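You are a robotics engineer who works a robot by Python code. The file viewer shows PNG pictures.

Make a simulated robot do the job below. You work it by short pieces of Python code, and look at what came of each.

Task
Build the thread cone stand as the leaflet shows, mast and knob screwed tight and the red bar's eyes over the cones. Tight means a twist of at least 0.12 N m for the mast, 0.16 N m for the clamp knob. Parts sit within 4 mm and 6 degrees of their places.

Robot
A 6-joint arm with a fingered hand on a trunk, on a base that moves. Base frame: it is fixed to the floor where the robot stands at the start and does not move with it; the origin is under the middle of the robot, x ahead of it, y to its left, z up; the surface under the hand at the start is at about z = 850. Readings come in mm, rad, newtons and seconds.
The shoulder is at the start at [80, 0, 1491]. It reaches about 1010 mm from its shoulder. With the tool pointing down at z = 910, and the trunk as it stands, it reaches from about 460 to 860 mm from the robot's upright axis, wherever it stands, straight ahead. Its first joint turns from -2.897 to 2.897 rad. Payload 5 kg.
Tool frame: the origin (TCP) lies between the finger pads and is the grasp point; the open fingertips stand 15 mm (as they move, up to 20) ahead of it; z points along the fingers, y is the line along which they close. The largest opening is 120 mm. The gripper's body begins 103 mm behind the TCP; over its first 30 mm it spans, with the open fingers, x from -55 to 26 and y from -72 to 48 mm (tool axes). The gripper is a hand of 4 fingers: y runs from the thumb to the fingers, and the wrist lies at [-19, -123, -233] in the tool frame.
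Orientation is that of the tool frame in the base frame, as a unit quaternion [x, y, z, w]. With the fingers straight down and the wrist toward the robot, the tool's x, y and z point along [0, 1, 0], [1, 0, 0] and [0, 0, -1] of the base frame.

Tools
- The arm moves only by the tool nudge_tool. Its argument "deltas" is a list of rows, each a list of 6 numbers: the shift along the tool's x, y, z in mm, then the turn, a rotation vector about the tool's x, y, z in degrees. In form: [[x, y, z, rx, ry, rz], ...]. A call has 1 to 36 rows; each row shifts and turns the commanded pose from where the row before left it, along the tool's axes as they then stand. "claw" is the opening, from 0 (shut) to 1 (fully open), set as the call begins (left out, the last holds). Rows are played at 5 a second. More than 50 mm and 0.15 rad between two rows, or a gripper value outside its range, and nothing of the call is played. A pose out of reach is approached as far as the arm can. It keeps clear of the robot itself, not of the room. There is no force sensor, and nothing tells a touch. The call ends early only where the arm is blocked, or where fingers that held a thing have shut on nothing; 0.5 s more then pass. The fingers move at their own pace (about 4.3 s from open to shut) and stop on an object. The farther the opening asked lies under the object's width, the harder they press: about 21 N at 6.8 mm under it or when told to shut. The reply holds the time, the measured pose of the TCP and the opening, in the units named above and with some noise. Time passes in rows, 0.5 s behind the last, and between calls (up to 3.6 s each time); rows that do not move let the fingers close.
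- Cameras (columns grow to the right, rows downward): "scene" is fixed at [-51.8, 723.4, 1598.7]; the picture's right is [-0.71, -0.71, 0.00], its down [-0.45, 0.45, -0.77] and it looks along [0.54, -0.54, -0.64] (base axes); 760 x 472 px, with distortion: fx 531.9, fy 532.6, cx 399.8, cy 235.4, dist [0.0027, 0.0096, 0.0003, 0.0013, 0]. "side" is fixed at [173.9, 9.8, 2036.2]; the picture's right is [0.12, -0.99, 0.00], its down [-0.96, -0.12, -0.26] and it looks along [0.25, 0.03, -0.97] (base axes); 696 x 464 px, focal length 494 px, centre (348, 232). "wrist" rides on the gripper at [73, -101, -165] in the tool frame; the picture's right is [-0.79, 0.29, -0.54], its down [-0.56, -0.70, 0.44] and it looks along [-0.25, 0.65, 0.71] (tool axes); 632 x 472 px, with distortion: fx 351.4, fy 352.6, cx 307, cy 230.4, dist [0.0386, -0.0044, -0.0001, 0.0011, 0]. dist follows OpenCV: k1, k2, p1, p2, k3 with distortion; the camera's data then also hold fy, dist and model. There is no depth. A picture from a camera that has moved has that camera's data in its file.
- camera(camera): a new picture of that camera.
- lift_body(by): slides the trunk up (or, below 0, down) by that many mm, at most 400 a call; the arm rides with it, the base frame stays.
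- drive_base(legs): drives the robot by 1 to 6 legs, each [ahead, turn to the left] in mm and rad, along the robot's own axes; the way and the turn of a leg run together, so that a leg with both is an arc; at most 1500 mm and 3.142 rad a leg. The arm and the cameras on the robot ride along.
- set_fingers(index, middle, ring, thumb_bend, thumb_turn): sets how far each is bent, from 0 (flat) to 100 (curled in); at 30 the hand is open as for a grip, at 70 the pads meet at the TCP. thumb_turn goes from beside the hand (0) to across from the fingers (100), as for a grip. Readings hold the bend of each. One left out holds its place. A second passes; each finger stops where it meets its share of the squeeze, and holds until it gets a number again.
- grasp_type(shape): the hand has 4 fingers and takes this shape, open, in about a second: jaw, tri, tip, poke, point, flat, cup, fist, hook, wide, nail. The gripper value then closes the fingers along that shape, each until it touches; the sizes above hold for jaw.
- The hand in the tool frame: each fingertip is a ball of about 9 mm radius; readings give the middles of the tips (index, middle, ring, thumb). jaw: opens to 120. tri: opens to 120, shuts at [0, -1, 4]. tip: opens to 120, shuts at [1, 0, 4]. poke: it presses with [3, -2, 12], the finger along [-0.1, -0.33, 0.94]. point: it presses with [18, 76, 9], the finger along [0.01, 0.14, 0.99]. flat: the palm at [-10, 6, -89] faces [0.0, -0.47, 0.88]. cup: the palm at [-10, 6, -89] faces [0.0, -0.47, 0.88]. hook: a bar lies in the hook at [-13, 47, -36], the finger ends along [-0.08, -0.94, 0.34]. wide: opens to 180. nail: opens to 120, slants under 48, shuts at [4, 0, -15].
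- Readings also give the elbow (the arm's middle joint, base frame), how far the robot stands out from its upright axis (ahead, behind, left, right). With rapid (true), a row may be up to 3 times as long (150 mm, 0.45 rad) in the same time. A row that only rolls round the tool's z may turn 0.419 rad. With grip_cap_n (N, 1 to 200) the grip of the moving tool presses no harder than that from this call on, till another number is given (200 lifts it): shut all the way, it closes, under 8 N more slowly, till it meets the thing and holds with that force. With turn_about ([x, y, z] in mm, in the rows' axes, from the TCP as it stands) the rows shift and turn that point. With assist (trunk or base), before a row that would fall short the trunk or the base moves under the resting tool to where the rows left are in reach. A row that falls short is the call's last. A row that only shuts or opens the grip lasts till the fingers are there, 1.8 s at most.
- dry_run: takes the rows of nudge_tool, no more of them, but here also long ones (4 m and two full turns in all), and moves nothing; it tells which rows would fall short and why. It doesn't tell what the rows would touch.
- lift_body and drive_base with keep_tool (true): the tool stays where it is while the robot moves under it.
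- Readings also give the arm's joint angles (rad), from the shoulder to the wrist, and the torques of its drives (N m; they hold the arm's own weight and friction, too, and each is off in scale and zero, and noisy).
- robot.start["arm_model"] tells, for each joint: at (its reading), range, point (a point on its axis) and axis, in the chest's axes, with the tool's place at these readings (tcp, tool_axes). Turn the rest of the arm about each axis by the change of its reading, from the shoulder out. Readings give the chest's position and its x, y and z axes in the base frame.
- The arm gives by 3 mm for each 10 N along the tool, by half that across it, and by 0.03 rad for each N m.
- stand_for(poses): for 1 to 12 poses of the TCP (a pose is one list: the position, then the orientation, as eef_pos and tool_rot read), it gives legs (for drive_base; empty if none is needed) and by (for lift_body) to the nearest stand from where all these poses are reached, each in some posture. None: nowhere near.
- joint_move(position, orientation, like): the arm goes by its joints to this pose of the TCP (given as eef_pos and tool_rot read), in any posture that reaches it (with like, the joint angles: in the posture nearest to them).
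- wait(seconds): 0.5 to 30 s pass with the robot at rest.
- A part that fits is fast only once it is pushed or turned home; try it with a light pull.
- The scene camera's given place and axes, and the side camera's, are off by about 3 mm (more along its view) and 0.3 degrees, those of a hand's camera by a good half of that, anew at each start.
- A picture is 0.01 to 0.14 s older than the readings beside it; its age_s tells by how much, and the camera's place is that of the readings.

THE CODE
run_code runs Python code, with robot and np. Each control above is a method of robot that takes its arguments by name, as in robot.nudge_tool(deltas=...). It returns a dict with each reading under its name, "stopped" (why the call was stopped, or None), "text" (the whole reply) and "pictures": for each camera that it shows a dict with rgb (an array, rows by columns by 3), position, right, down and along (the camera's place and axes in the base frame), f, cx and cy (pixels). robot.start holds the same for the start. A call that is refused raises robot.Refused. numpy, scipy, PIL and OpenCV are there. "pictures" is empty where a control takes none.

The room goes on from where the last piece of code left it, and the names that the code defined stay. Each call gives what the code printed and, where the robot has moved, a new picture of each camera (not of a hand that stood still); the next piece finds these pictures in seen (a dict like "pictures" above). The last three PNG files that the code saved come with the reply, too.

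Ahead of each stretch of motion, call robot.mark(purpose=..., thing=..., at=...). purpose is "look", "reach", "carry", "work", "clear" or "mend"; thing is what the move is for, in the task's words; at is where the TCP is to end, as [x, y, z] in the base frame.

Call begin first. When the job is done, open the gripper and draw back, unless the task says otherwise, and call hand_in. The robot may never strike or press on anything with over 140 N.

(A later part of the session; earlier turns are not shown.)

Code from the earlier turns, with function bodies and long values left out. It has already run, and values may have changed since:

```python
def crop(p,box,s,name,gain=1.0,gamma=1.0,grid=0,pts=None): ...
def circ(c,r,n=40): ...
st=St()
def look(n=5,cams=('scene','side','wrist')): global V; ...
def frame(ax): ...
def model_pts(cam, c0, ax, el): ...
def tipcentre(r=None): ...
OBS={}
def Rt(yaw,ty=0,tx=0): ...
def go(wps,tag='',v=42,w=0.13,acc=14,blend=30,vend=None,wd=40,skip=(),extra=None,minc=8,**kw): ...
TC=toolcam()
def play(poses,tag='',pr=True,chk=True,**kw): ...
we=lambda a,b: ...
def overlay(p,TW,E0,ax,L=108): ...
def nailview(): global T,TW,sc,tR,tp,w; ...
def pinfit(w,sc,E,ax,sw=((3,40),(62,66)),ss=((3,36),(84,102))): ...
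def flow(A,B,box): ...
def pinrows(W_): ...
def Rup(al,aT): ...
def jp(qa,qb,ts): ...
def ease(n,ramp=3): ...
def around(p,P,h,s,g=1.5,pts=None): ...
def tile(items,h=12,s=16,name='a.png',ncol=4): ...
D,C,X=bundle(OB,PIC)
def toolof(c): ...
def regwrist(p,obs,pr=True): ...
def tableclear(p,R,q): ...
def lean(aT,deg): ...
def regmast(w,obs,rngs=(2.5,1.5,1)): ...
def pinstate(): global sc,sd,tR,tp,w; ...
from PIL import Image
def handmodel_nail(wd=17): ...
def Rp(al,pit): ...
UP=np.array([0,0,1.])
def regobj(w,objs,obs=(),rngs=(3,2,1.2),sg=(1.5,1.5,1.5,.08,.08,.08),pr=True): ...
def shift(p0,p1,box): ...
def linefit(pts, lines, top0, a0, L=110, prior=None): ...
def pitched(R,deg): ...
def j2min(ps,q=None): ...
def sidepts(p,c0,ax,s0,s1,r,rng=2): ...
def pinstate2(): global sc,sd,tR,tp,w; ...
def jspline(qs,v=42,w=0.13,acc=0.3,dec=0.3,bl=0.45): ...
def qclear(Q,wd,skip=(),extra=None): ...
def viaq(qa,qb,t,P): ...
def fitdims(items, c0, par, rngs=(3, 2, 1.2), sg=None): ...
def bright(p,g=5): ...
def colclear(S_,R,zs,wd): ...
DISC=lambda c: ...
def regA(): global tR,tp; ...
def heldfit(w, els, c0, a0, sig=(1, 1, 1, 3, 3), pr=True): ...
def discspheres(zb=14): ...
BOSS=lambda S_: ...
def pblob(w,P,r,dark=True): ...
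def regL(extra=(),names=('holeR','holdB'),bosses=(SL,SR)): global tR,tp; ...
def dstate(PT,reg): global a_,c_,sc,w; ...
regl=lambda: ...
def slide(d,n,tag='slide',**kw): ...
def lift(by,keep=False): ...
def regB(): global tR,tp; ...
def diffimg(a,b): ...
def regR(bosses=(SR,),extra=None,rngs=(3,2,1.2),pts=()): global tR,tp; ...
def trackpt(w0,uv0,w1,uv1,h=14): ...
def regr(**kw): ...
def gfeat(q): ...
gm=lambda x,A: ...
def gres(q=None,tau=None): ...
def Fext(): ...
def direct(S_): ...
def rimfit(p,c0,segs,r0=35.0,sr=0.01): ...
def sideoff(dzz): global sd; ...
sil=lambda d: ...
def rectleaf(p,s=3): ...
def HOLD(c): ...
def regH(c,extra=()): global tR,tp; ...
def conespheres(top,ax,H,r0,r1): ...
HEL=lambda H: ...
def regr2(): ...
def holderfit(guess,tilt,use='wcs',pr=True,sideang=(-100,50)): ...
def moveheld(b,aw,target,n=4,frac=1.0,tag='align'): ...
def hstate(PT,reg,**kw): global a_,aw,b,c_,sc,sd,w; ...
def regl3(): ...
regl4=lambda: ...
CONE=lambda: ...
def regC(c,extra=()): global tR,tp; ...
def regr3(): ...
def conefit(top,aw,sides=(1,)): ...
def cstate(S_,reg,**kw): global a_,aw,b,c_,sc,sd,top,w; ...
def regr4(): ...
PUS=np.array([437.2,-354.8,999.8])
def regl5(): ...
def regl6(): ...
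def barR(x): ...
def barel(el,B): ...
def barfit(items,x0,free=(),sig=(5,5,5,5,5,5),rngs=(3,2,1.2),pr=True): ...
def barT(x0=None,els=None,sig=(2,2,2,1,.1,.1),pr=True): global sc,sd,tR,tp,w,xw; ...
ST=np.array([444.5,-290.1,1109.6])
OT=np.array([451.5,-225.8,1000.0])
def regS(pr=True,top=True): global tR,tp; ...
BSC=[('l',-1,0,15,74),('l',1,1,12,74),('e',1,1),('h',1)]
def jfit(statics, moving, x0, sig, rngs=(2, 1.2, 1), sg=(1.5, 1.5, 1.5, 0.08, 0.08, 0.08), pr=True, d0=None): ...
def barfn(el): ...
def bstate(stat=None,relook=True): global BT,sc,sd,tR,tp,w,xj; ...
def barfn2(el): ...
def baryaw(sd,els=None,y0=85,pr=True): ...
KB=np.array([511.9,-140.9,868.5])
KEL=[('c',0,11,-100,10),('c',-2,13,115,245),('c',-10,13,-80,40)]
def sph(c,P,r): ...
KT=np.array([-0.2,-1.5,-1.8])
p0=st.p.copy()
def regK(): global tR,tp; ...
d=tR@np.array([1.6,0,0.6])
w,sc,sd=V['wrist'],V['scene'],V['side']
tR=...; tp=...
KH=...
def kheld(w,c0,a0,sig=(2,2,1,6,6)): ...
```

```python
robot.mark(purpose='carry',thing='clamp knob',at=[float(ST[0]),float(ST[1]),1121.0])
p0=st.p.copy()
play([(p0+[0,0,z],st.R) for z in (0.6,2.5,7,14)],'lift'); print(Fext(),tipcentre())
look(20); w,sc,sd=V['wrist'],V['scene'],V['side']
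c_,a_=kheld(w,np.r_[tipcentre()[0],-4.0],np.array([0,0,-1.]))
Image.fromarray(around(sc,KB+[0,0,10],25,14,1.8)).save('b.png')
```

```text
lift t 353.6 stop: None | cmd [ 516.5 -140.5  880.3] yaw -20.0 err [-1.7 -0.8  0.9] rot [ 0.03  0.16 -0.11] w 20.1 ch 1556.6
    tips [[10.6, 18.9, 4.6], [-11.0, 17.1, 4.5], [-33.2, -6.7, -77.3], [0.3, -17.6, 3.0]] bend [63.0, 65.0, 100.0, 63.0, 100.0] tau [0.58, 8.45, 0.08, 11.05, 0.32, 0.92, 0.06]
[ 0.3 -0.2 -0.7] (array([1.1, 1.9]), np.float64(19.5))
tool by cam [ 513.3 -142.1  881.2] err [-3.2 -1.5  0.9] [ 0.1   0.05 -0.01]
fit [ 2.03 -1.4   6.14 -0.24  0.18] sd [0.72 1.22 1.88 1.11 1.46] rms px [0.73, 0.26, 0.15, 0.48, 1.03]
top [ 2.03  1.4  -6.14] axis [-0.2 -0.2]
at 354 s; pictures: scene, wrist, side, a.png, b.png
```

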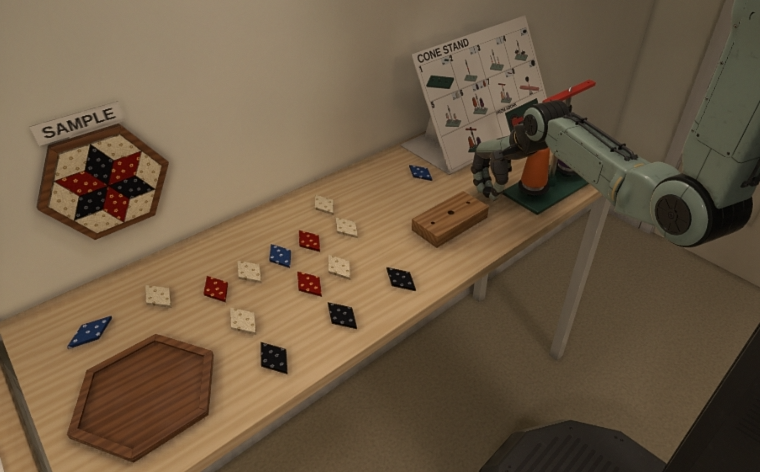

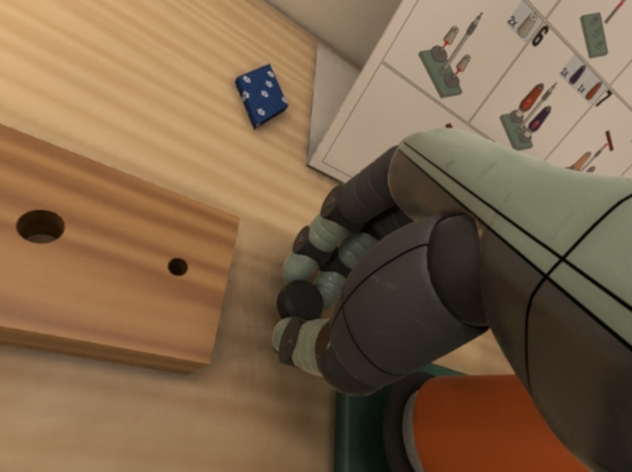

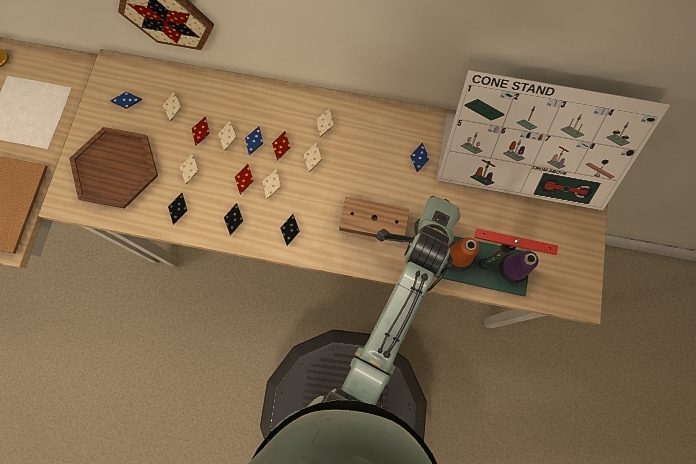

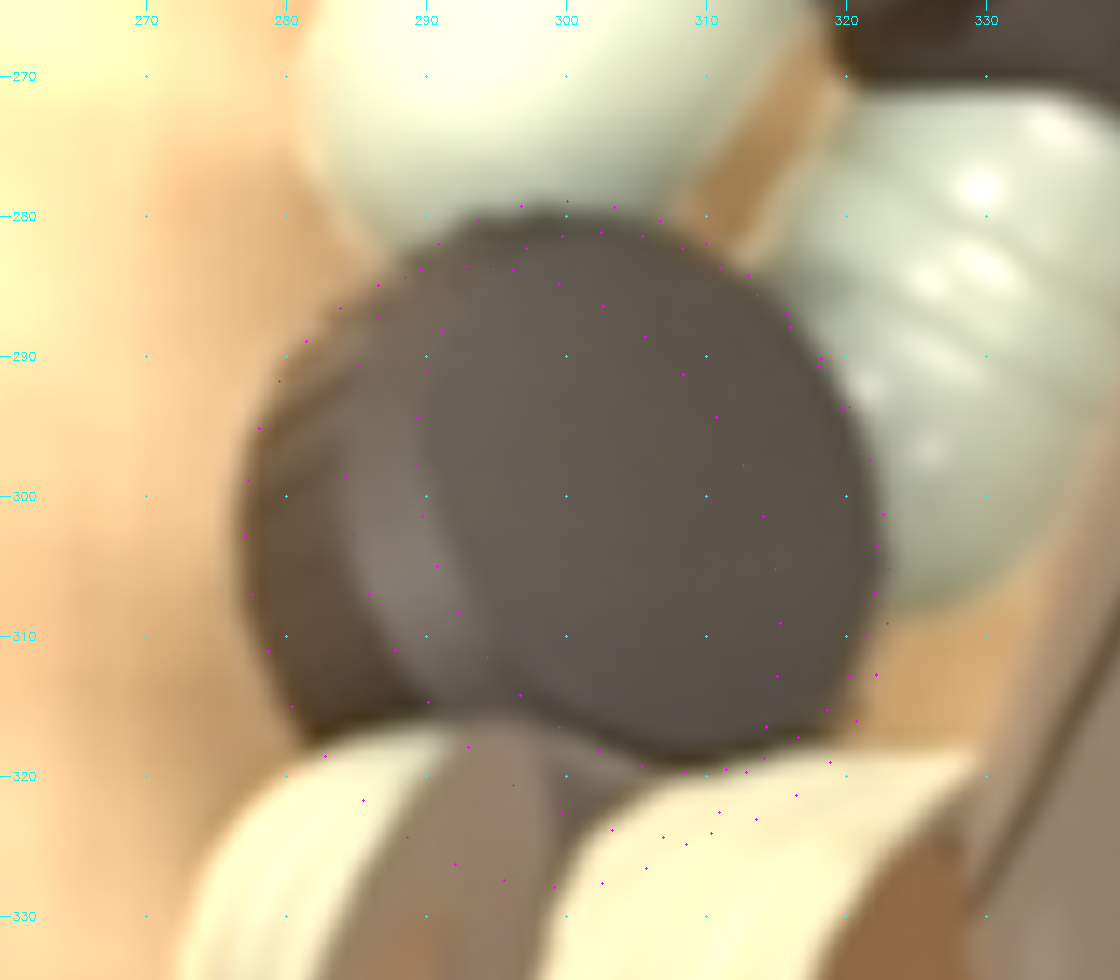

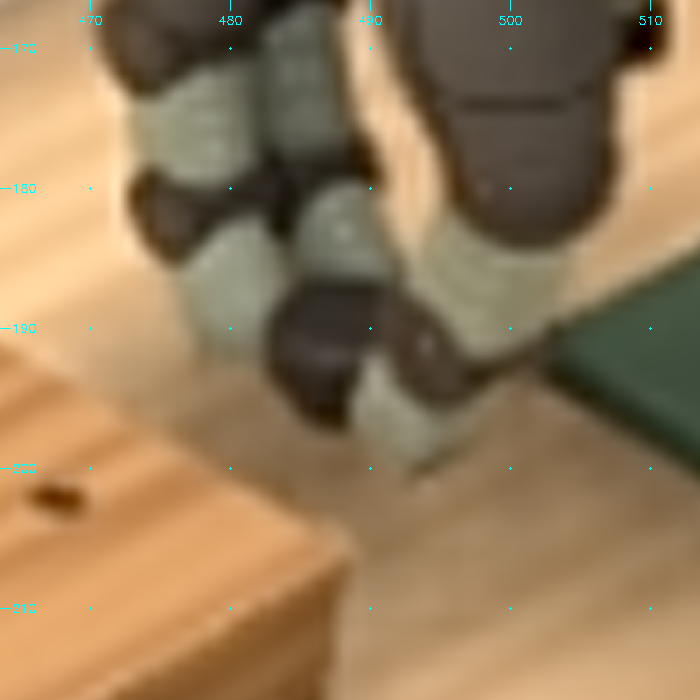

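```python
KT=np.array([1.1,2.7,-4.0]); R20=Rt(20)
hov=ST+[0,0,12+16]-R20@KT+[2.8,1,2.5]; p0=st.p.copy(); OBS.pop('knob',None); print(hov)
exK=conespheres(KT,np.array([0,0,-1.]),16,13,13)
wp=[(p0+[4,0,110],None,40),((527,-172,1136),Rt(-15),50),((478,-268,1150),Rt(8),20),(hov+[2,1,7],Rt(18),6),(hov,R20)]
go(wp,'knob to stud',wd=24,extra=exK,v=34,acc=8,vend=7); print(Fext(),tipcentre())
look(20); w,sc,sd=V['wrist'],V['scene'],V['side']; tp,tR=toolof(w['cam'])
c_,a_=kheld(w,KT,np.array([0,0,-1.]),sig=(1,1,.3,6,6))
Image.fromarray(np.hstack([around(w,ST+[0,0,10],60,5,2),around(sc,ST+[0,0,10],25,12),around(sd,ST+[0,0,10],25,12)])).save('b.png')
```

```text
[ 445.13905208 -291.05711627 1136.1       ]
clearance {'ikerr': 0.0, 'mast': 11.1, 'block': 24.0, 'pin1': 56.6, 'disc1': 55.8, 'hold1': 46.7, 'orange': 27.6, 'bar': 22.7, 'jm': 0.03} 17 rows
knob to stud t 357.3 stop: None | cmd [ 445.1 -291.1 1136.1] yaw 20.0 err [-3.3 -1.1  0.8] rot [-0.06  0.32 -0.21] w 20.0 ch 1556.6
    tips [[10.6, 18.9, 4.6], [-11.1, 16.4, 3.9], [-32.6, -6.3, -78.3], [0.3, -17.6, 3.0]] bend [63.0, 65.0, 100.0, 63.0, 100.0] tau [0.28, 13.49, -0.07, 8.26, 1.29, 0.57, 0.13]
[-0.7  0.6  0.9] (array([1.6, 1.7]), np.float64(19.4))
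tool by cam [ 440.6 -292.7 1137.2] err [-4.5 -1.6  1.1] [ 0.04  0.32 -0.28]
fit [ 1.21 -2.85  4.12 -1.28  1.22] sd [0.17 0.3  0.33 1.07 1.55] rms px [0.87, 0.48, 0.29, 0.61, 0.61]
top [ 1.21  2.85 -4.12] axis [-1.3 -1.2]
at 357 s; pictures: scene, wrist, side, a.png, b.png
```

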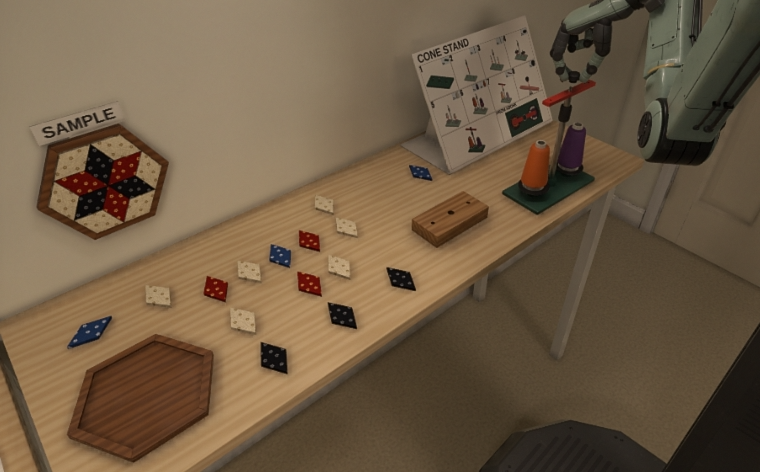

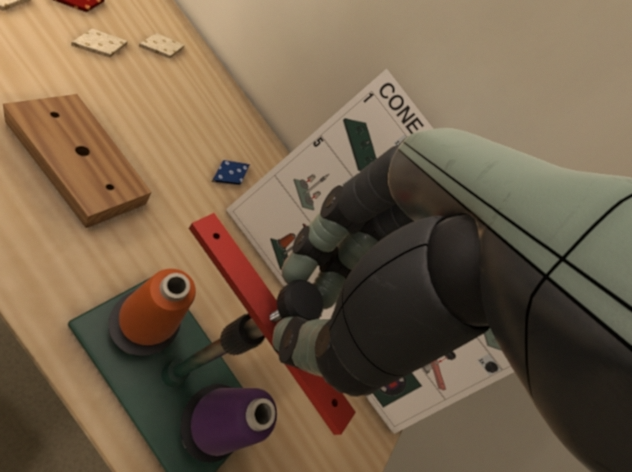

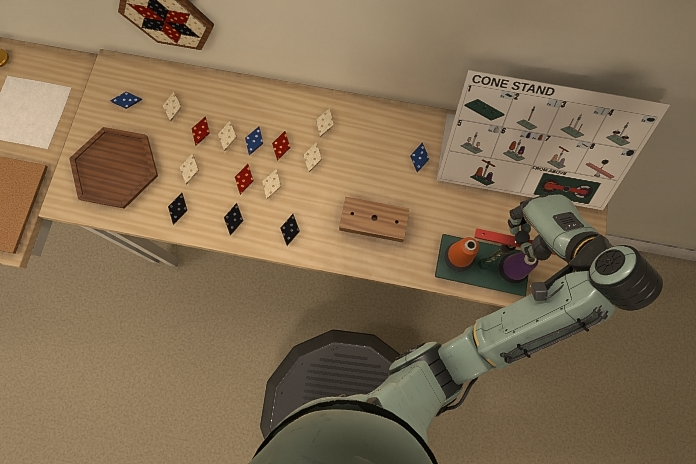

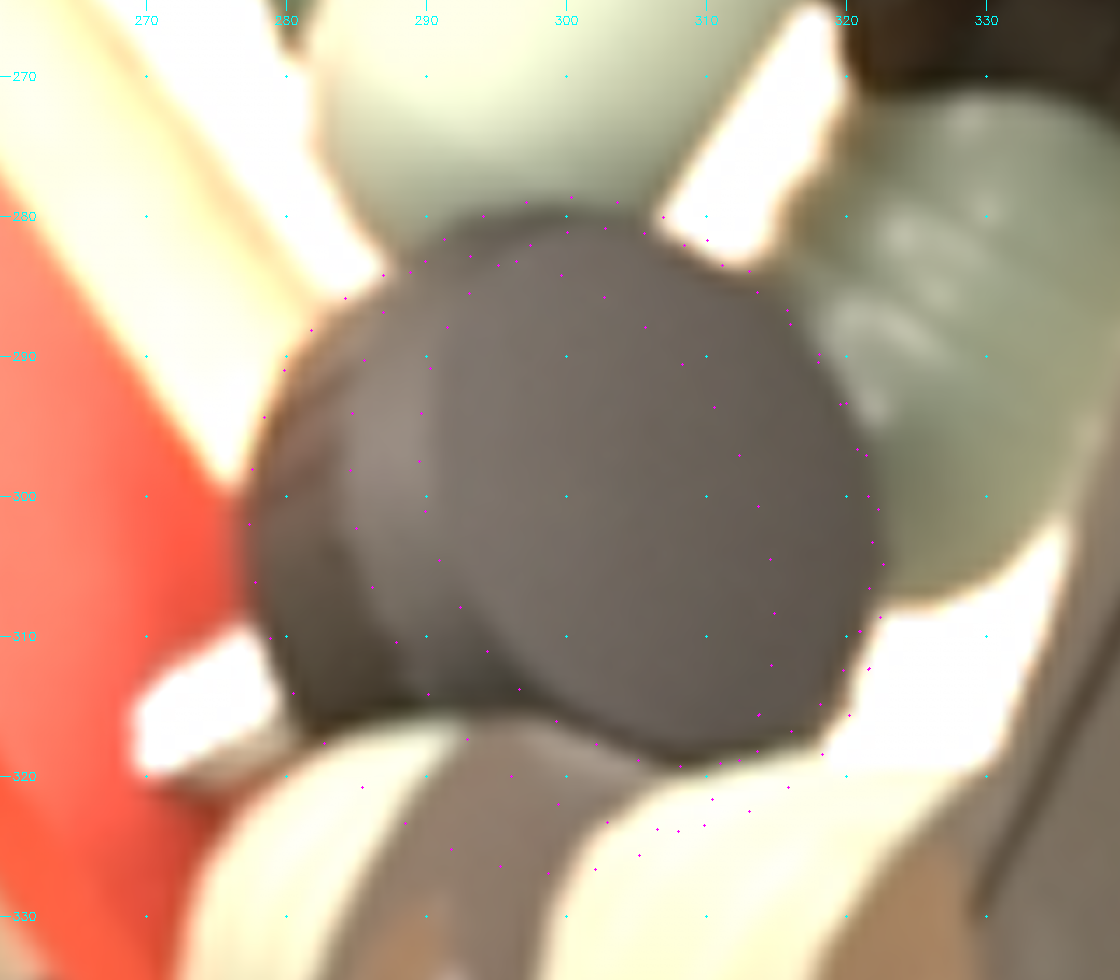

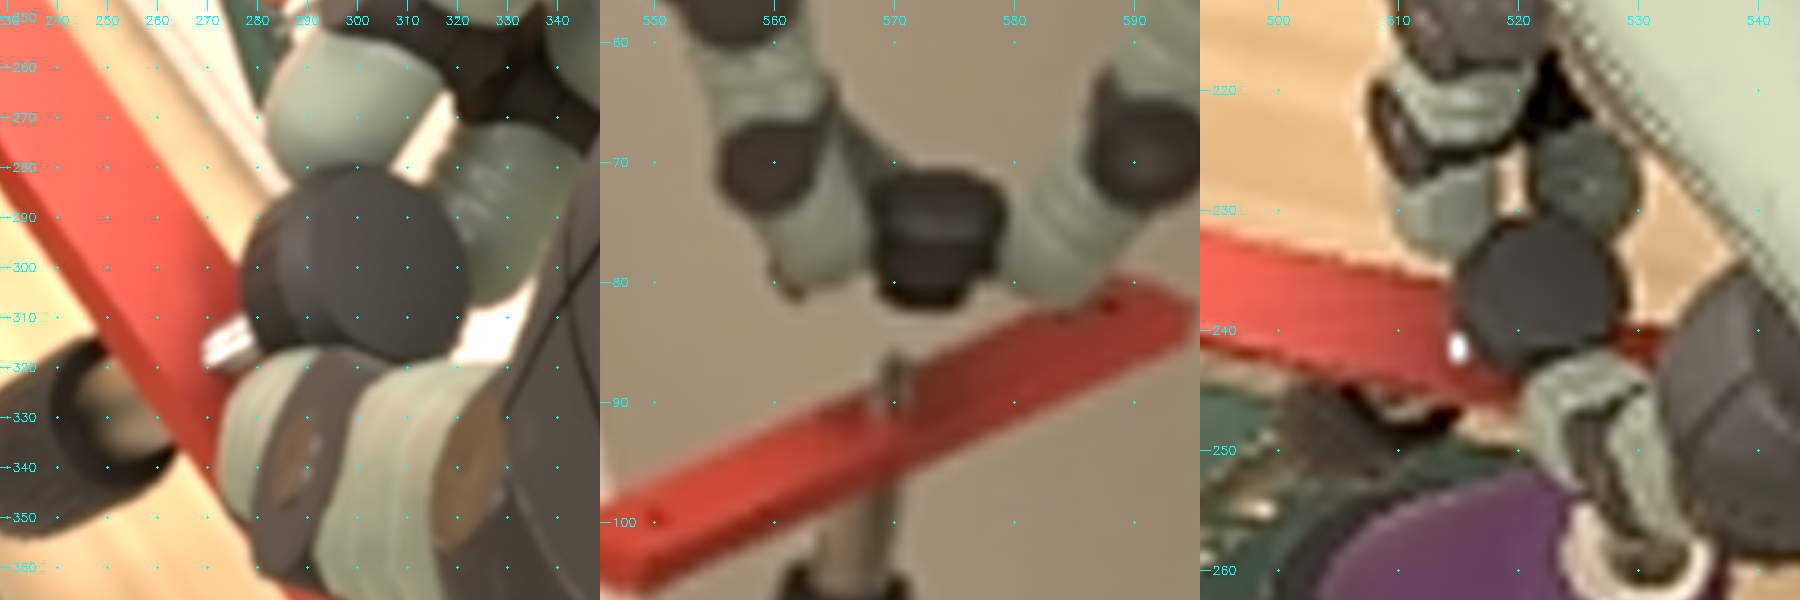

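```python
def fb(el):
    f=barfn(el); return lambda c,x:f(c,np.r_[x[0]+x[9],x[1]+x[10],x[2],x[3],0,0])
def fm(el): return lambda c,x:model_pts(c,np.r_[x[:2],x[2]-1100.2],UP,el)
def fk_(el): return lambda c,x:model_pts(c,x[:3]+x[4:7],np.r_[np.tan(np.radians(x[7:9])),1],el)
def kitems(hi=True):
    w2,w6=bright(w,2),bright(w,6)
    it=[(w,fb(e)) for e in [('l',-1,0,25,74),('l',1,0,0,74),('l',1,1,15,74),('e',1,0),('h',1),('h',-1),('e',-1,0),('l',1,0,-74,-45)]]
    it+=[(sc,fb(e)) for e in BSC+[('l',1,1,-72,-15)]]+[(sd,fb(e)) for e in [('l',-1,0,25,74),('l',1,1,35,74),('e',1,1)]]
    it+=[(w2,fm(e)) for e in [('s',1037,1055,12,12,(1,-1)),('c',1033,11.7,-60,60)]]+[(sc,fm(e)) for e in [('s',1037,1062,12,12,(1,-1)),('s',1072,1084,7,7,(1,-1))]]
    it+=[({2:w2,6:w6}[g],fk_(e)) for g,e in KH]
    it+=[(sc,fk_(e)) for e in [('c',-.5,11.8,120,215)]]+[(sd,fk_(e)) for e in [('c',-2,13,110,150),('c',-2,13,200,260),('c',-10,13,-70,20)]]
    if hi: it+=[(sc,fk_(('c',-16,8.3,-85,85)))]
    return it
STK=[(OT,('c',-.7,7.8,-180,170)),(PUS+[.2,-.5,0],('c',-.7,7.8,-180,170))]
SGK=(1,1,1,3,3,3,3,2,2,.2,.2)
k0=tp+tR@KT-np.r_[ST[:2],1100.2]
xk,(tp,tR)=jfit(STK,kitems(),np.r_[ST[:2],1100.2,84.4,k0,0,0,0,0],SGK,rngs=(2.5,1.5,1.2,1),sg=(1.5,1.5,1.5,.15,.15,.15))
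print('knob in tool',tR.T@(xk[:3]+xk[4:7]-tp),'tool-cmd',tp-st.p)
Image.fromarray(np.hstack([around(w,ST+[0,0,10],60,5,1.6,np.vstack(w['ov'])),around(sc,ST+[0,0,10],20,15,1.5,np.vstack(sc['ov'])),around(sd,ST+[0,0,10],20,15,1.2,np.vstack(sd['ov']))])).save('b.png')
```

```text
jfit d [ 0.06  0.36 -0.21  0.04 -0.14 -0.04] x [443.95, -290.25, 1100.84, 84.53, -2.08, 0.07, 39.72, 0.42, 0.1, -1.01, -0.24] sd [0.12 0.12 0.15 0.07 0.25 0.18 0.3  0.86 1.03 0.14 0.11] rms [0.4, 0.3, 0.2, 0.3, 0.4, 0.3, 0.6, 0.4, 0.4, 0.1, 0.3, 0.5, 0.4, 0.6, 0.2, 0.3, 0.8, 0.9, 0.3, 0.5, 0.5, 0.9, 1.9, 1.3, 0.6, 0.8, 0.3, 0.6, 0.6, 0.7, 0.5, 1.0]
knob in tool [ 1.94731387  2.07975348 -5.4691649 ] tool-cmd [-4.61120749 -1.64525846 -0.99518074]
at 357 s; pictures: b.png
```

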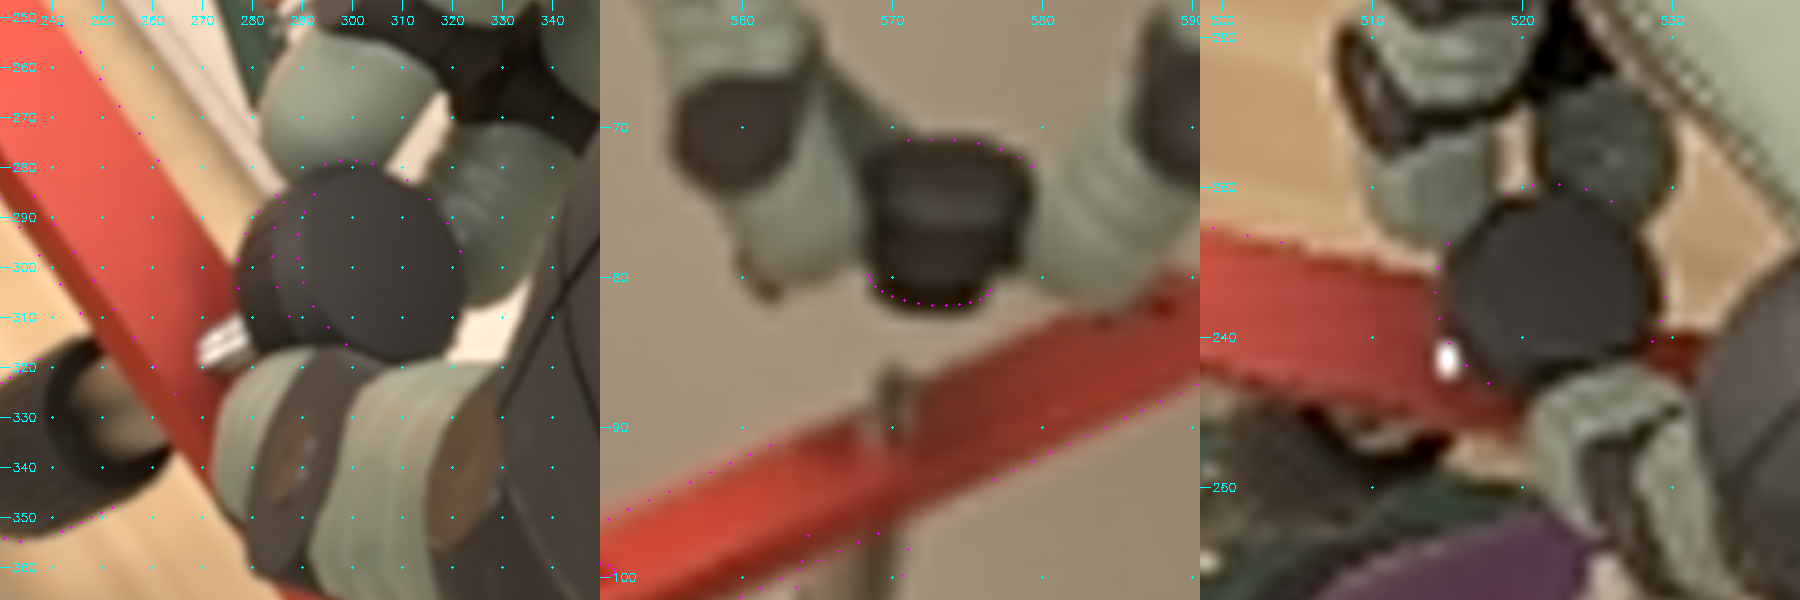

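```python
p0=st.p.copy(); d=np.array([1.5,0,-9.5])
play([(p0+d*[min(1,t*1.6),min(1,t*1.6),t],st.R) for t in ease(3,2)],'align',pr=False); print(Fext())
KT=np.array([1.9,2.1,-5.4])
def kstate(hi=True,items=None):
    global w,sc,sd,xk,tp,tR
    look(20); w,sc,sd=V['wrist'],V['scene'],V['side']; tp,tR=toolof(w['cam'])
    B0=np.array([444.1,-290.2,1100.6]); k0=tp+tR@KT-B0
    it=items() if items else kitems(False)
    if hi: it+=[(sc,fk_(('c',-17.7,8.3,-85,-30))),(sc,fk_(('c',-17.7,8.3,30,85)))]
    xk,(tp,tR)=jfit(STK,it,np.r_[B0,84.5,k0,0,0,-.5,-.1],SGK,rngs=(2.5,1.5,1.2,1),sg=(1.5,1.5,1.5,.15,.15,.15))
    print('knob-mast',xk[4:7].round(2),'knob in tool',(tR.T@(xk[:3]+xk[4:7]-tp)).round(2),'tool-cmd',(tp-st.p).round(2))
    Image.fromarray(np.hstack([around(w,ST+[0,0,10],60,5,1.6,np.vstack(w['ov'])),around(sc,ST+[0,0,5],20,15,1.5,np.vstack(sc['ov'])),around(sd,ST+[0,0,5],20,15,1.2,np.vstack(sd['ov']))])).save('b.png')
kstate()
```

```text
[-0.4  0.4 -0.3]
tool by cam [ 442.6 -291.8 1125.3] err [-4.  -0.8 -1.3] [ 0.02 -0.11 -0.42]
jfit d [ 2.06 -0.23 -0.15  0.2  -0.23  0.03] x [444.01, -290.34, 1100.84, 84.52, 0.89, 0.97, 29.86, 0.11, 0.71, -1.01, -0.25] sd [0.12 0.12 0.15 0.07 0.24 0.18 0.27 0.81 1.08 0.14 0.1 ] rms [0.3, 0.3, 0.4, 0.2, 0.3, 0.3, 0.6, 0.3, 0.4, 0.1, 0.3, 0.4, 0.5, 0.6, 0.2, 0.3, 0.9, 0.7, 0.2, 0.5, 0.5, 0.9, 1.8, 1.1, 0.4, 1.2, 1.0, 0.6, 0.8, 0.8, 0.6, 0.5, 0.5]
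knob-mast [ 0.89  0.97 29.86] knob in tool [ 2.23  1.71 -6.2 ] tool-cmd [-2.59 -0.96 -2.11]
at 358 s; pictures: scene, wrist, side, b.png
```

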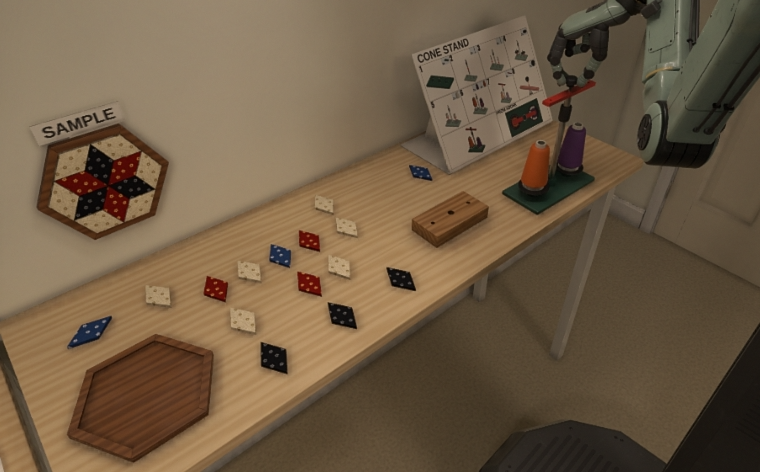

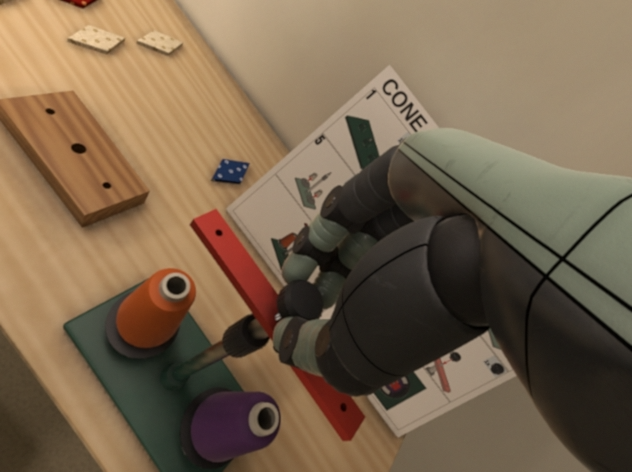

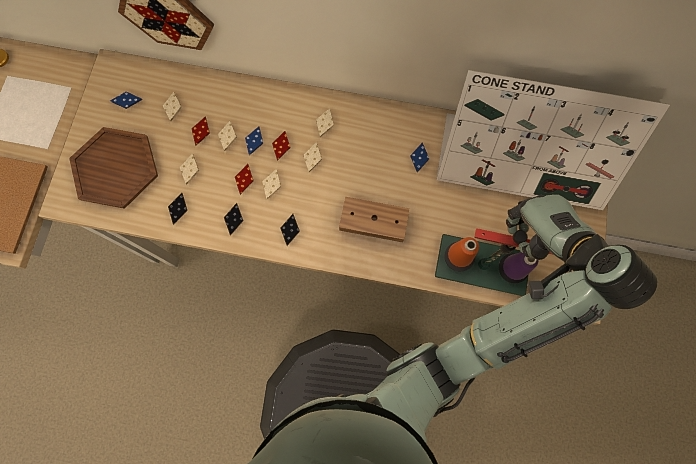

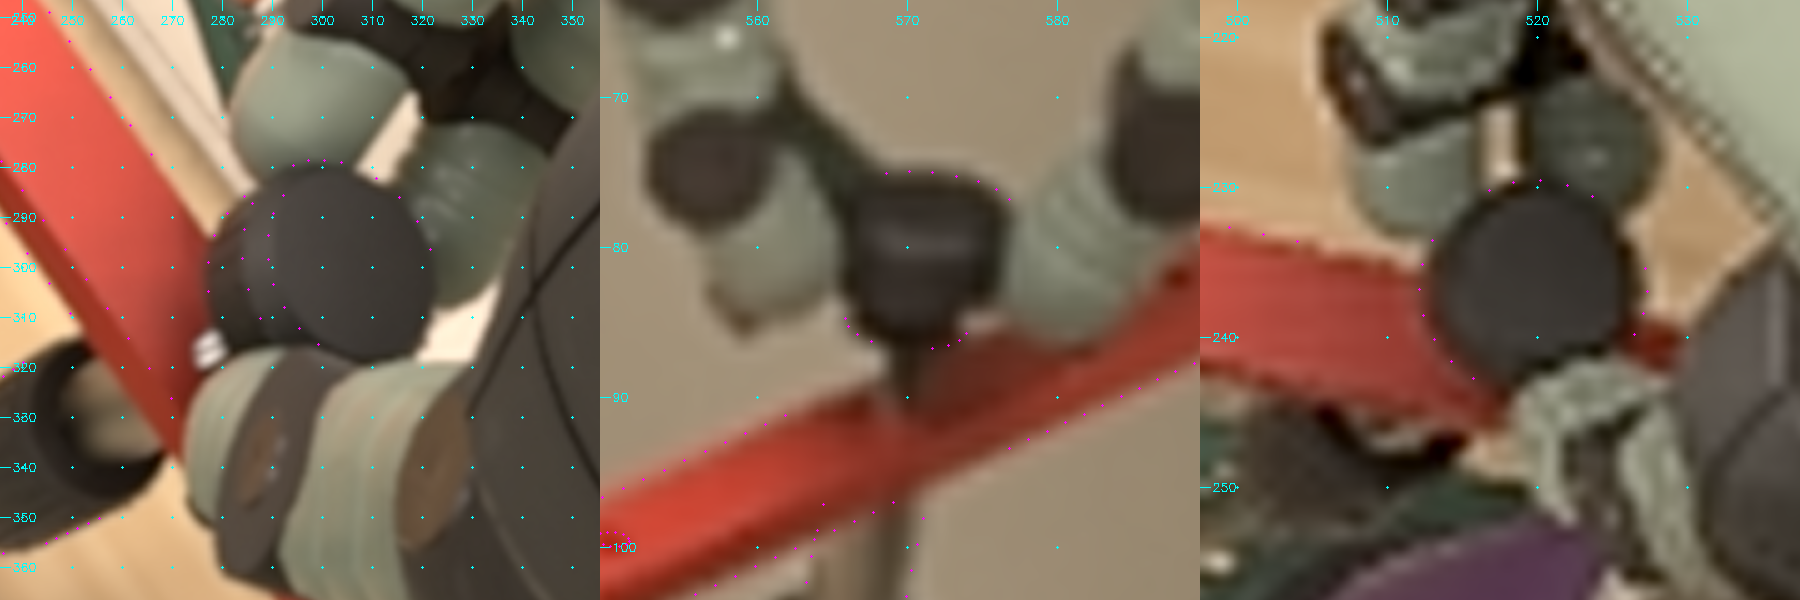

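```python
KT=np.array([2.1,1.9,-5.8]); p0=st.p.copy()
play([(p0+[-0.9,-0.8,-1.0],st.R),(p0+[-0.9,-0.8,-2.3],st.R),(p0+[-0.9,-0.8,-3.5],st.R)],'on',pr=False); print(Fext(),tipcentre())
kstate()
```

```text
[-0.4  0.6  0.9] (array([1.6, 1.7]), np.float64(19.4))
tool by cam [ 442.  -292.4 1122.4] err [-3.8 -0.6 -0.7] [ 0.07 -0.16 -0.35]
jfit d [ 1.3  -0.34  0.06  0.05 -0.05 -0.  ] x [444.02, -290.2, 1100.84, 84.54, 0.05, -0.27, 26.53, -0.31, -1.25, -1.02, -0.26] sd [0.12 0.12 0.14 0.07 0.25 0.16 0.26 0.9  0.98 0.14 0.1 ] rms [0.3, 0.3, 0.4, 0.2, 0.3, 0.4, 0.6, 0.4, 0.6, 0.1, 0.3, 0.5, 0.4, 0.8, 0.3, 0.3, 0.9, 1.1, 0.3, 0.6, 0.5, 0.6, 1.9, 1.0, 0.5, 1.4, 0.9, 0.5, 0.5, 0.7, 0.4, 0.6, 0.2]
knob-mast [ 0.05 -0.27 26.53] knob in tool [ 2.    1.61 -6.14] tool-cmd [-2.5  -1.02 -1.87]
at 359 s; pictures: scene, wrist, side, b.png
```

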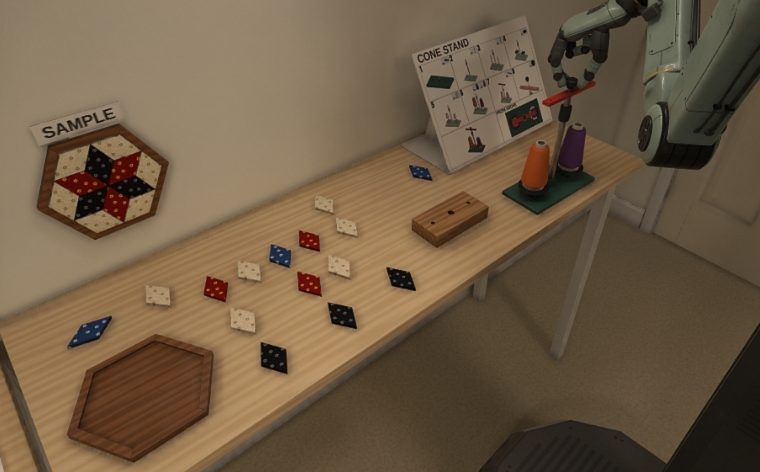

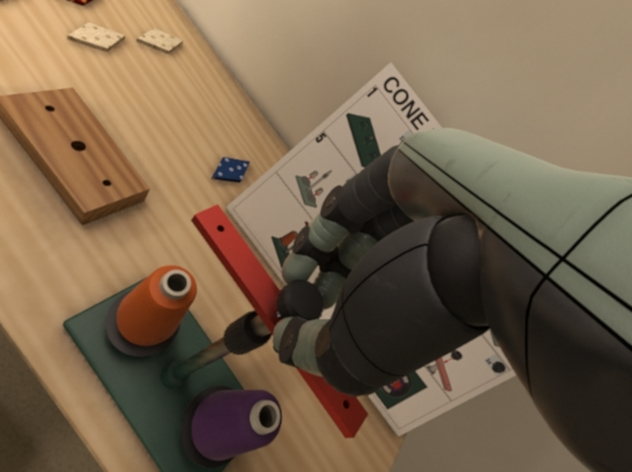

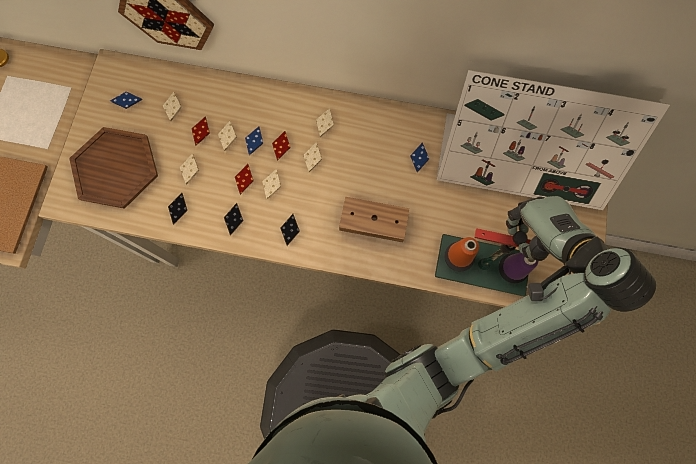

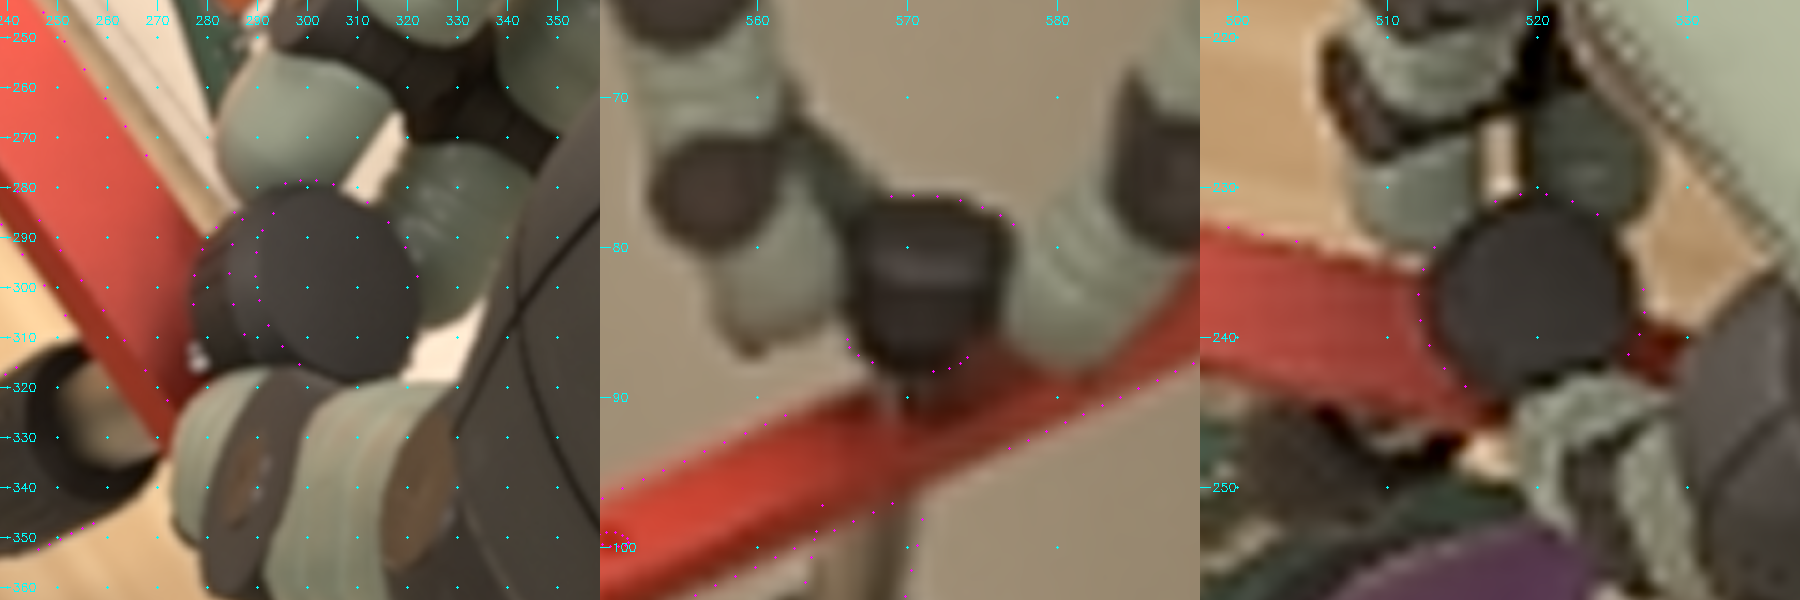

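```python
Wprev=w
slide([-0.2,0.1,-2.0],1); F=Fext(); print(F,tipcentre())
if F[2]<2.3:
    slide([0,0,-1.5],1); F=Fext(); print(F,tipcentre())
kstate(False)
Image.fromarray(np.hstack([crop(p,(260,265,340,335),10,None,2.5,.8,10) for p in (Wprev,w)])).save('a.png')
```

```text
[-0.5  0.6  1. ] (array([1.2, 1.9]), np.float64(19.5))
[-0.7  1.5  1.8] (array([2.1, 1.6]), np.float64(19.3))
tool by cam [ 442.2 -293.  1118.9] err [-3.3 -1.2 -0.7] [ 0.08 -0.17 -0.3 ]
jfit d [ 0.43 -0.04 -0.42  0.08 -0.05  0.  ] x [444.06, -290.44, 1100.77, 84.48, -0.76, -0.09, 22.82, -1.27, -1.7, -1.0, -0.21] sd [0.12 0.12 0.14 0.07 0.3  0.17 0.32 1.1  1.06 0.14 0.1 ] rms [0.2, 0.3, 0.4, 0.3, 0.2, 0.2, 0.4, 0.6, 0.6, 0.1, 0.3, 0.5, 0.4, 0.6, 0.4, 0.3, 0.8, 1.0, 0.4, 0.5, 0.5, 0.7, 1.8, 0.9, 0.6, 1.3, 1.0, 0.6, 0.7, 1.1, 0.6]
knob-mast [-0.76 -0.09 22.82] knob in tool [ 2.14  1.51 -6.06] tool-cmd [-2.92 -1.28 -2.08]
at 360 s; pictures: scene, wrist, side, b.png, a.png
```

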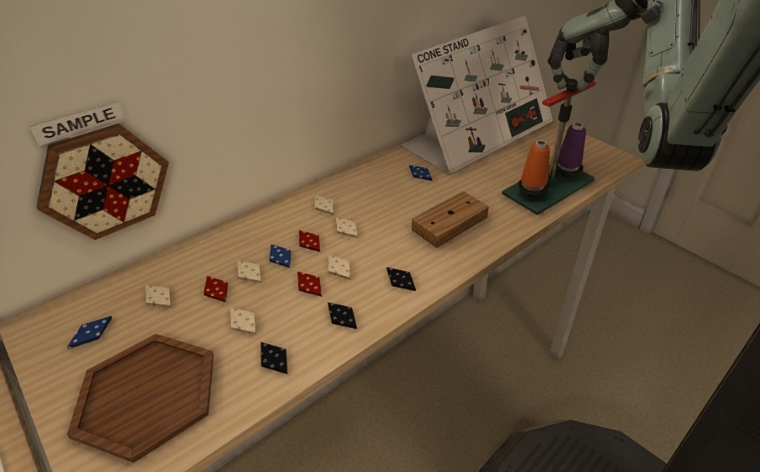

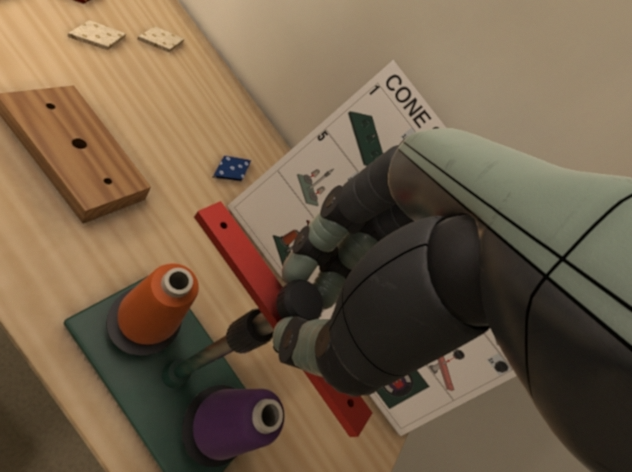

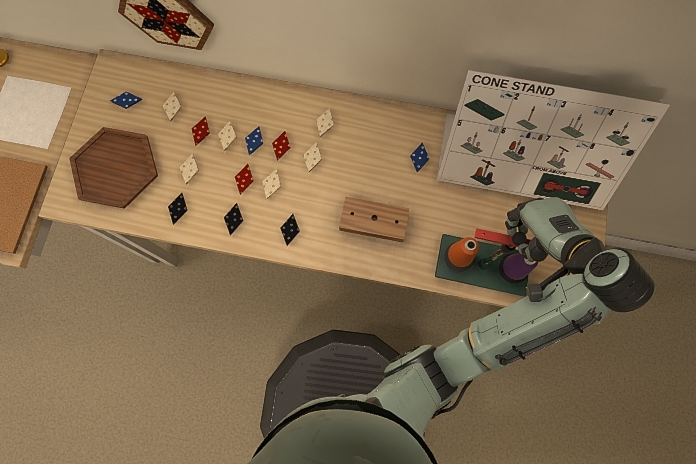

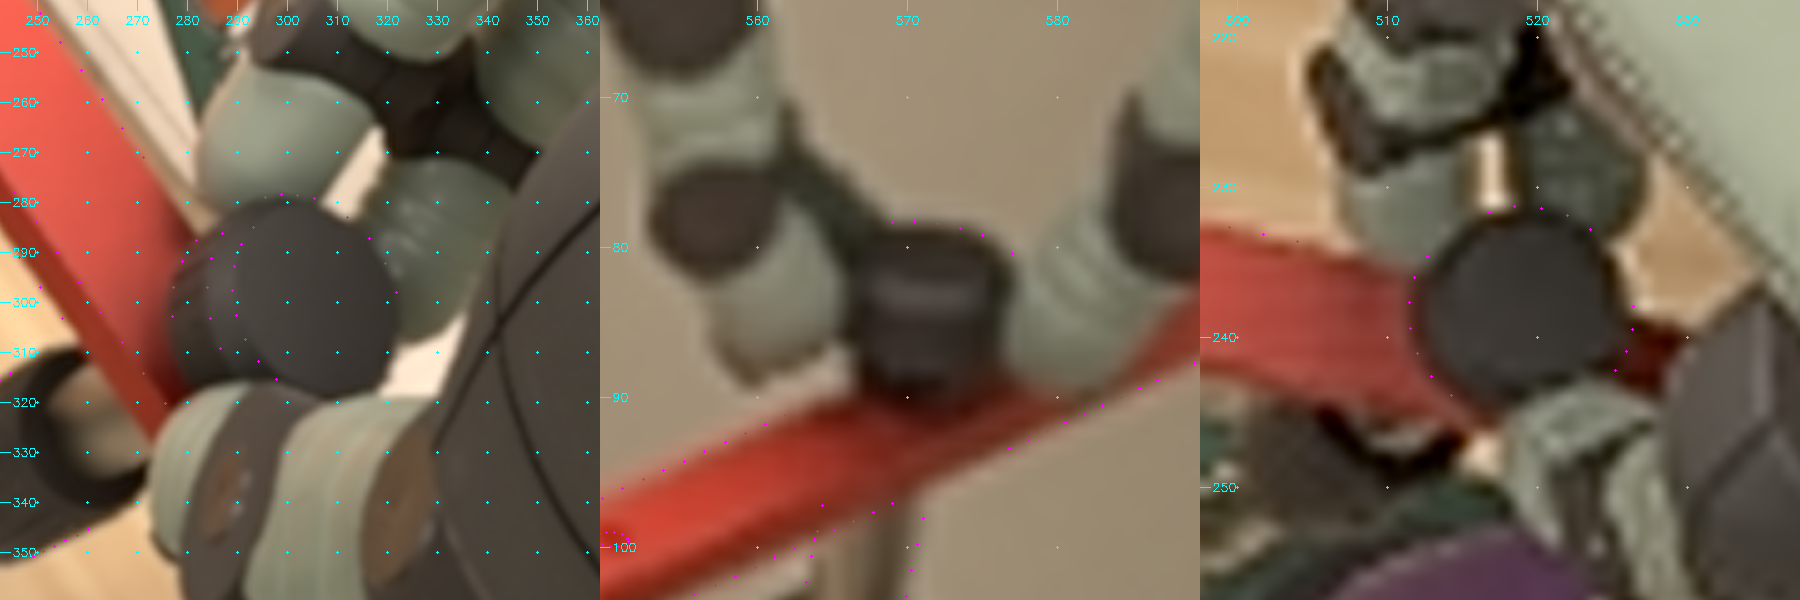

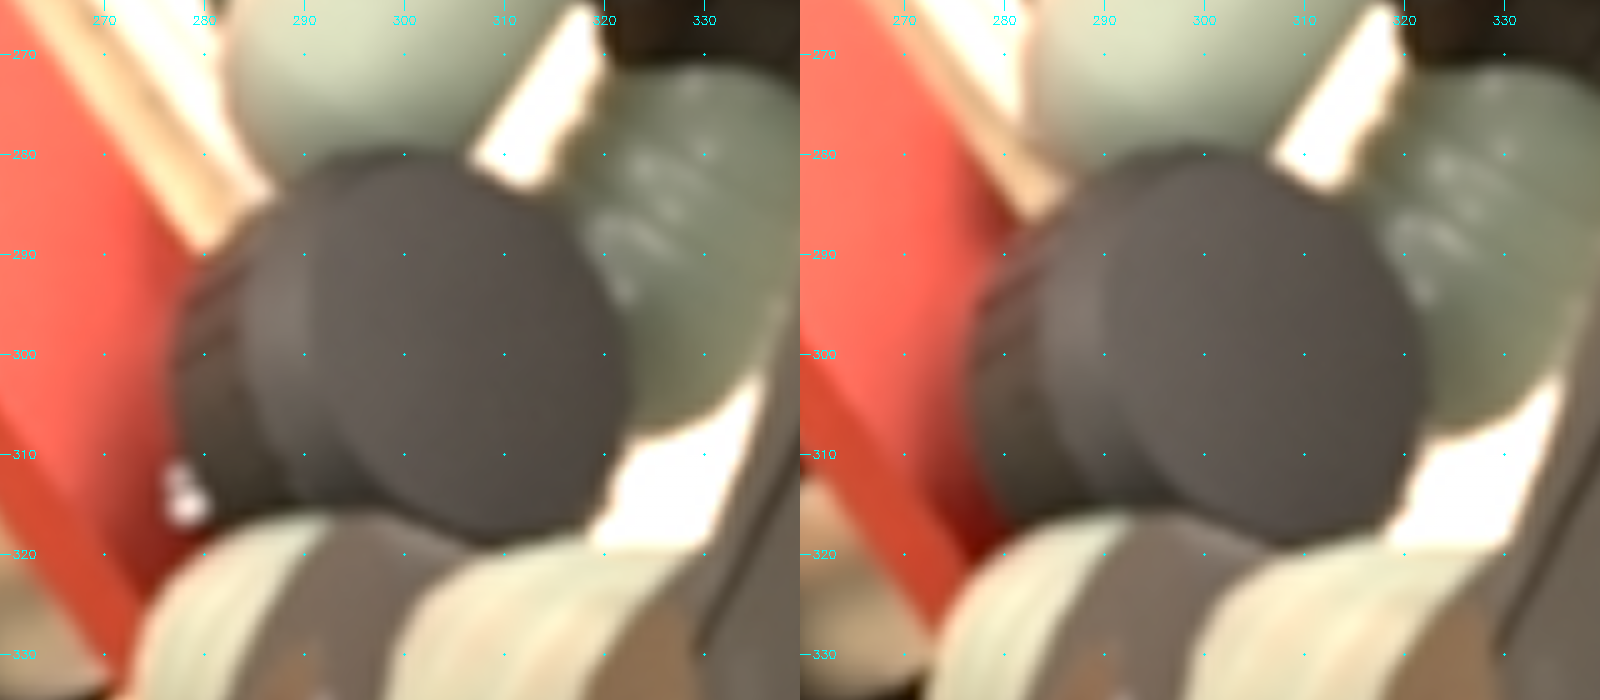

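```python
Wprev=w
slide([0.4,0.2,-1.2],1); F=Fext(); print(F,tipcentre())
kstate(False)
Image.fromarray(np.hstack([crop(p,(260,265,340,335),10,None,2.5,.8,10) for p in (Wprev,w)])).save('a.png')
```

```text
[-0.7  1.5  3.6] (array([2.1, 1.6]), np.float64(19.3))
tool by cam [ 442.3 -293.  1118.5] err [-3.6 -1.4  0.1] [ 0.07 -0.23 -0.3 ]
jfit d [ 0.57 -0.08 -0.35  0.06 -0.06  0.01] x [444.09, -290.43, 1100.82, 84.47, -0.71, -0.03, 22.78, -1.02, -1.57, -1.02, -0.2] sd [0.12 0.12 0.14 0.07 0.3  0.17 0.32 1.07 1.12 0.14 0.1 ] rms [0.2, 0.3, 0.3, 0.3, 0.2, 0.2, 0.6, 0.6, 0.7, 0.1, 0.3, 0.5, 0.4, 0.6, 0.4, 0.3, 0.8, 1.0, 0.3, 0.5, 0.5, 0.7, 1.8, 1.1, 0.6, 1.4, 1.1, 0.6, 0.3, 1.1, 0.5]
knob-mast [-0.71 -0.03 22.78] knob in tool [ 2.25  1.47 -6.44] tool-cmd [-3.17 -1.5  -1.25]
at 361 s; pictures: scene, wrist, side, b.png, a.png
```

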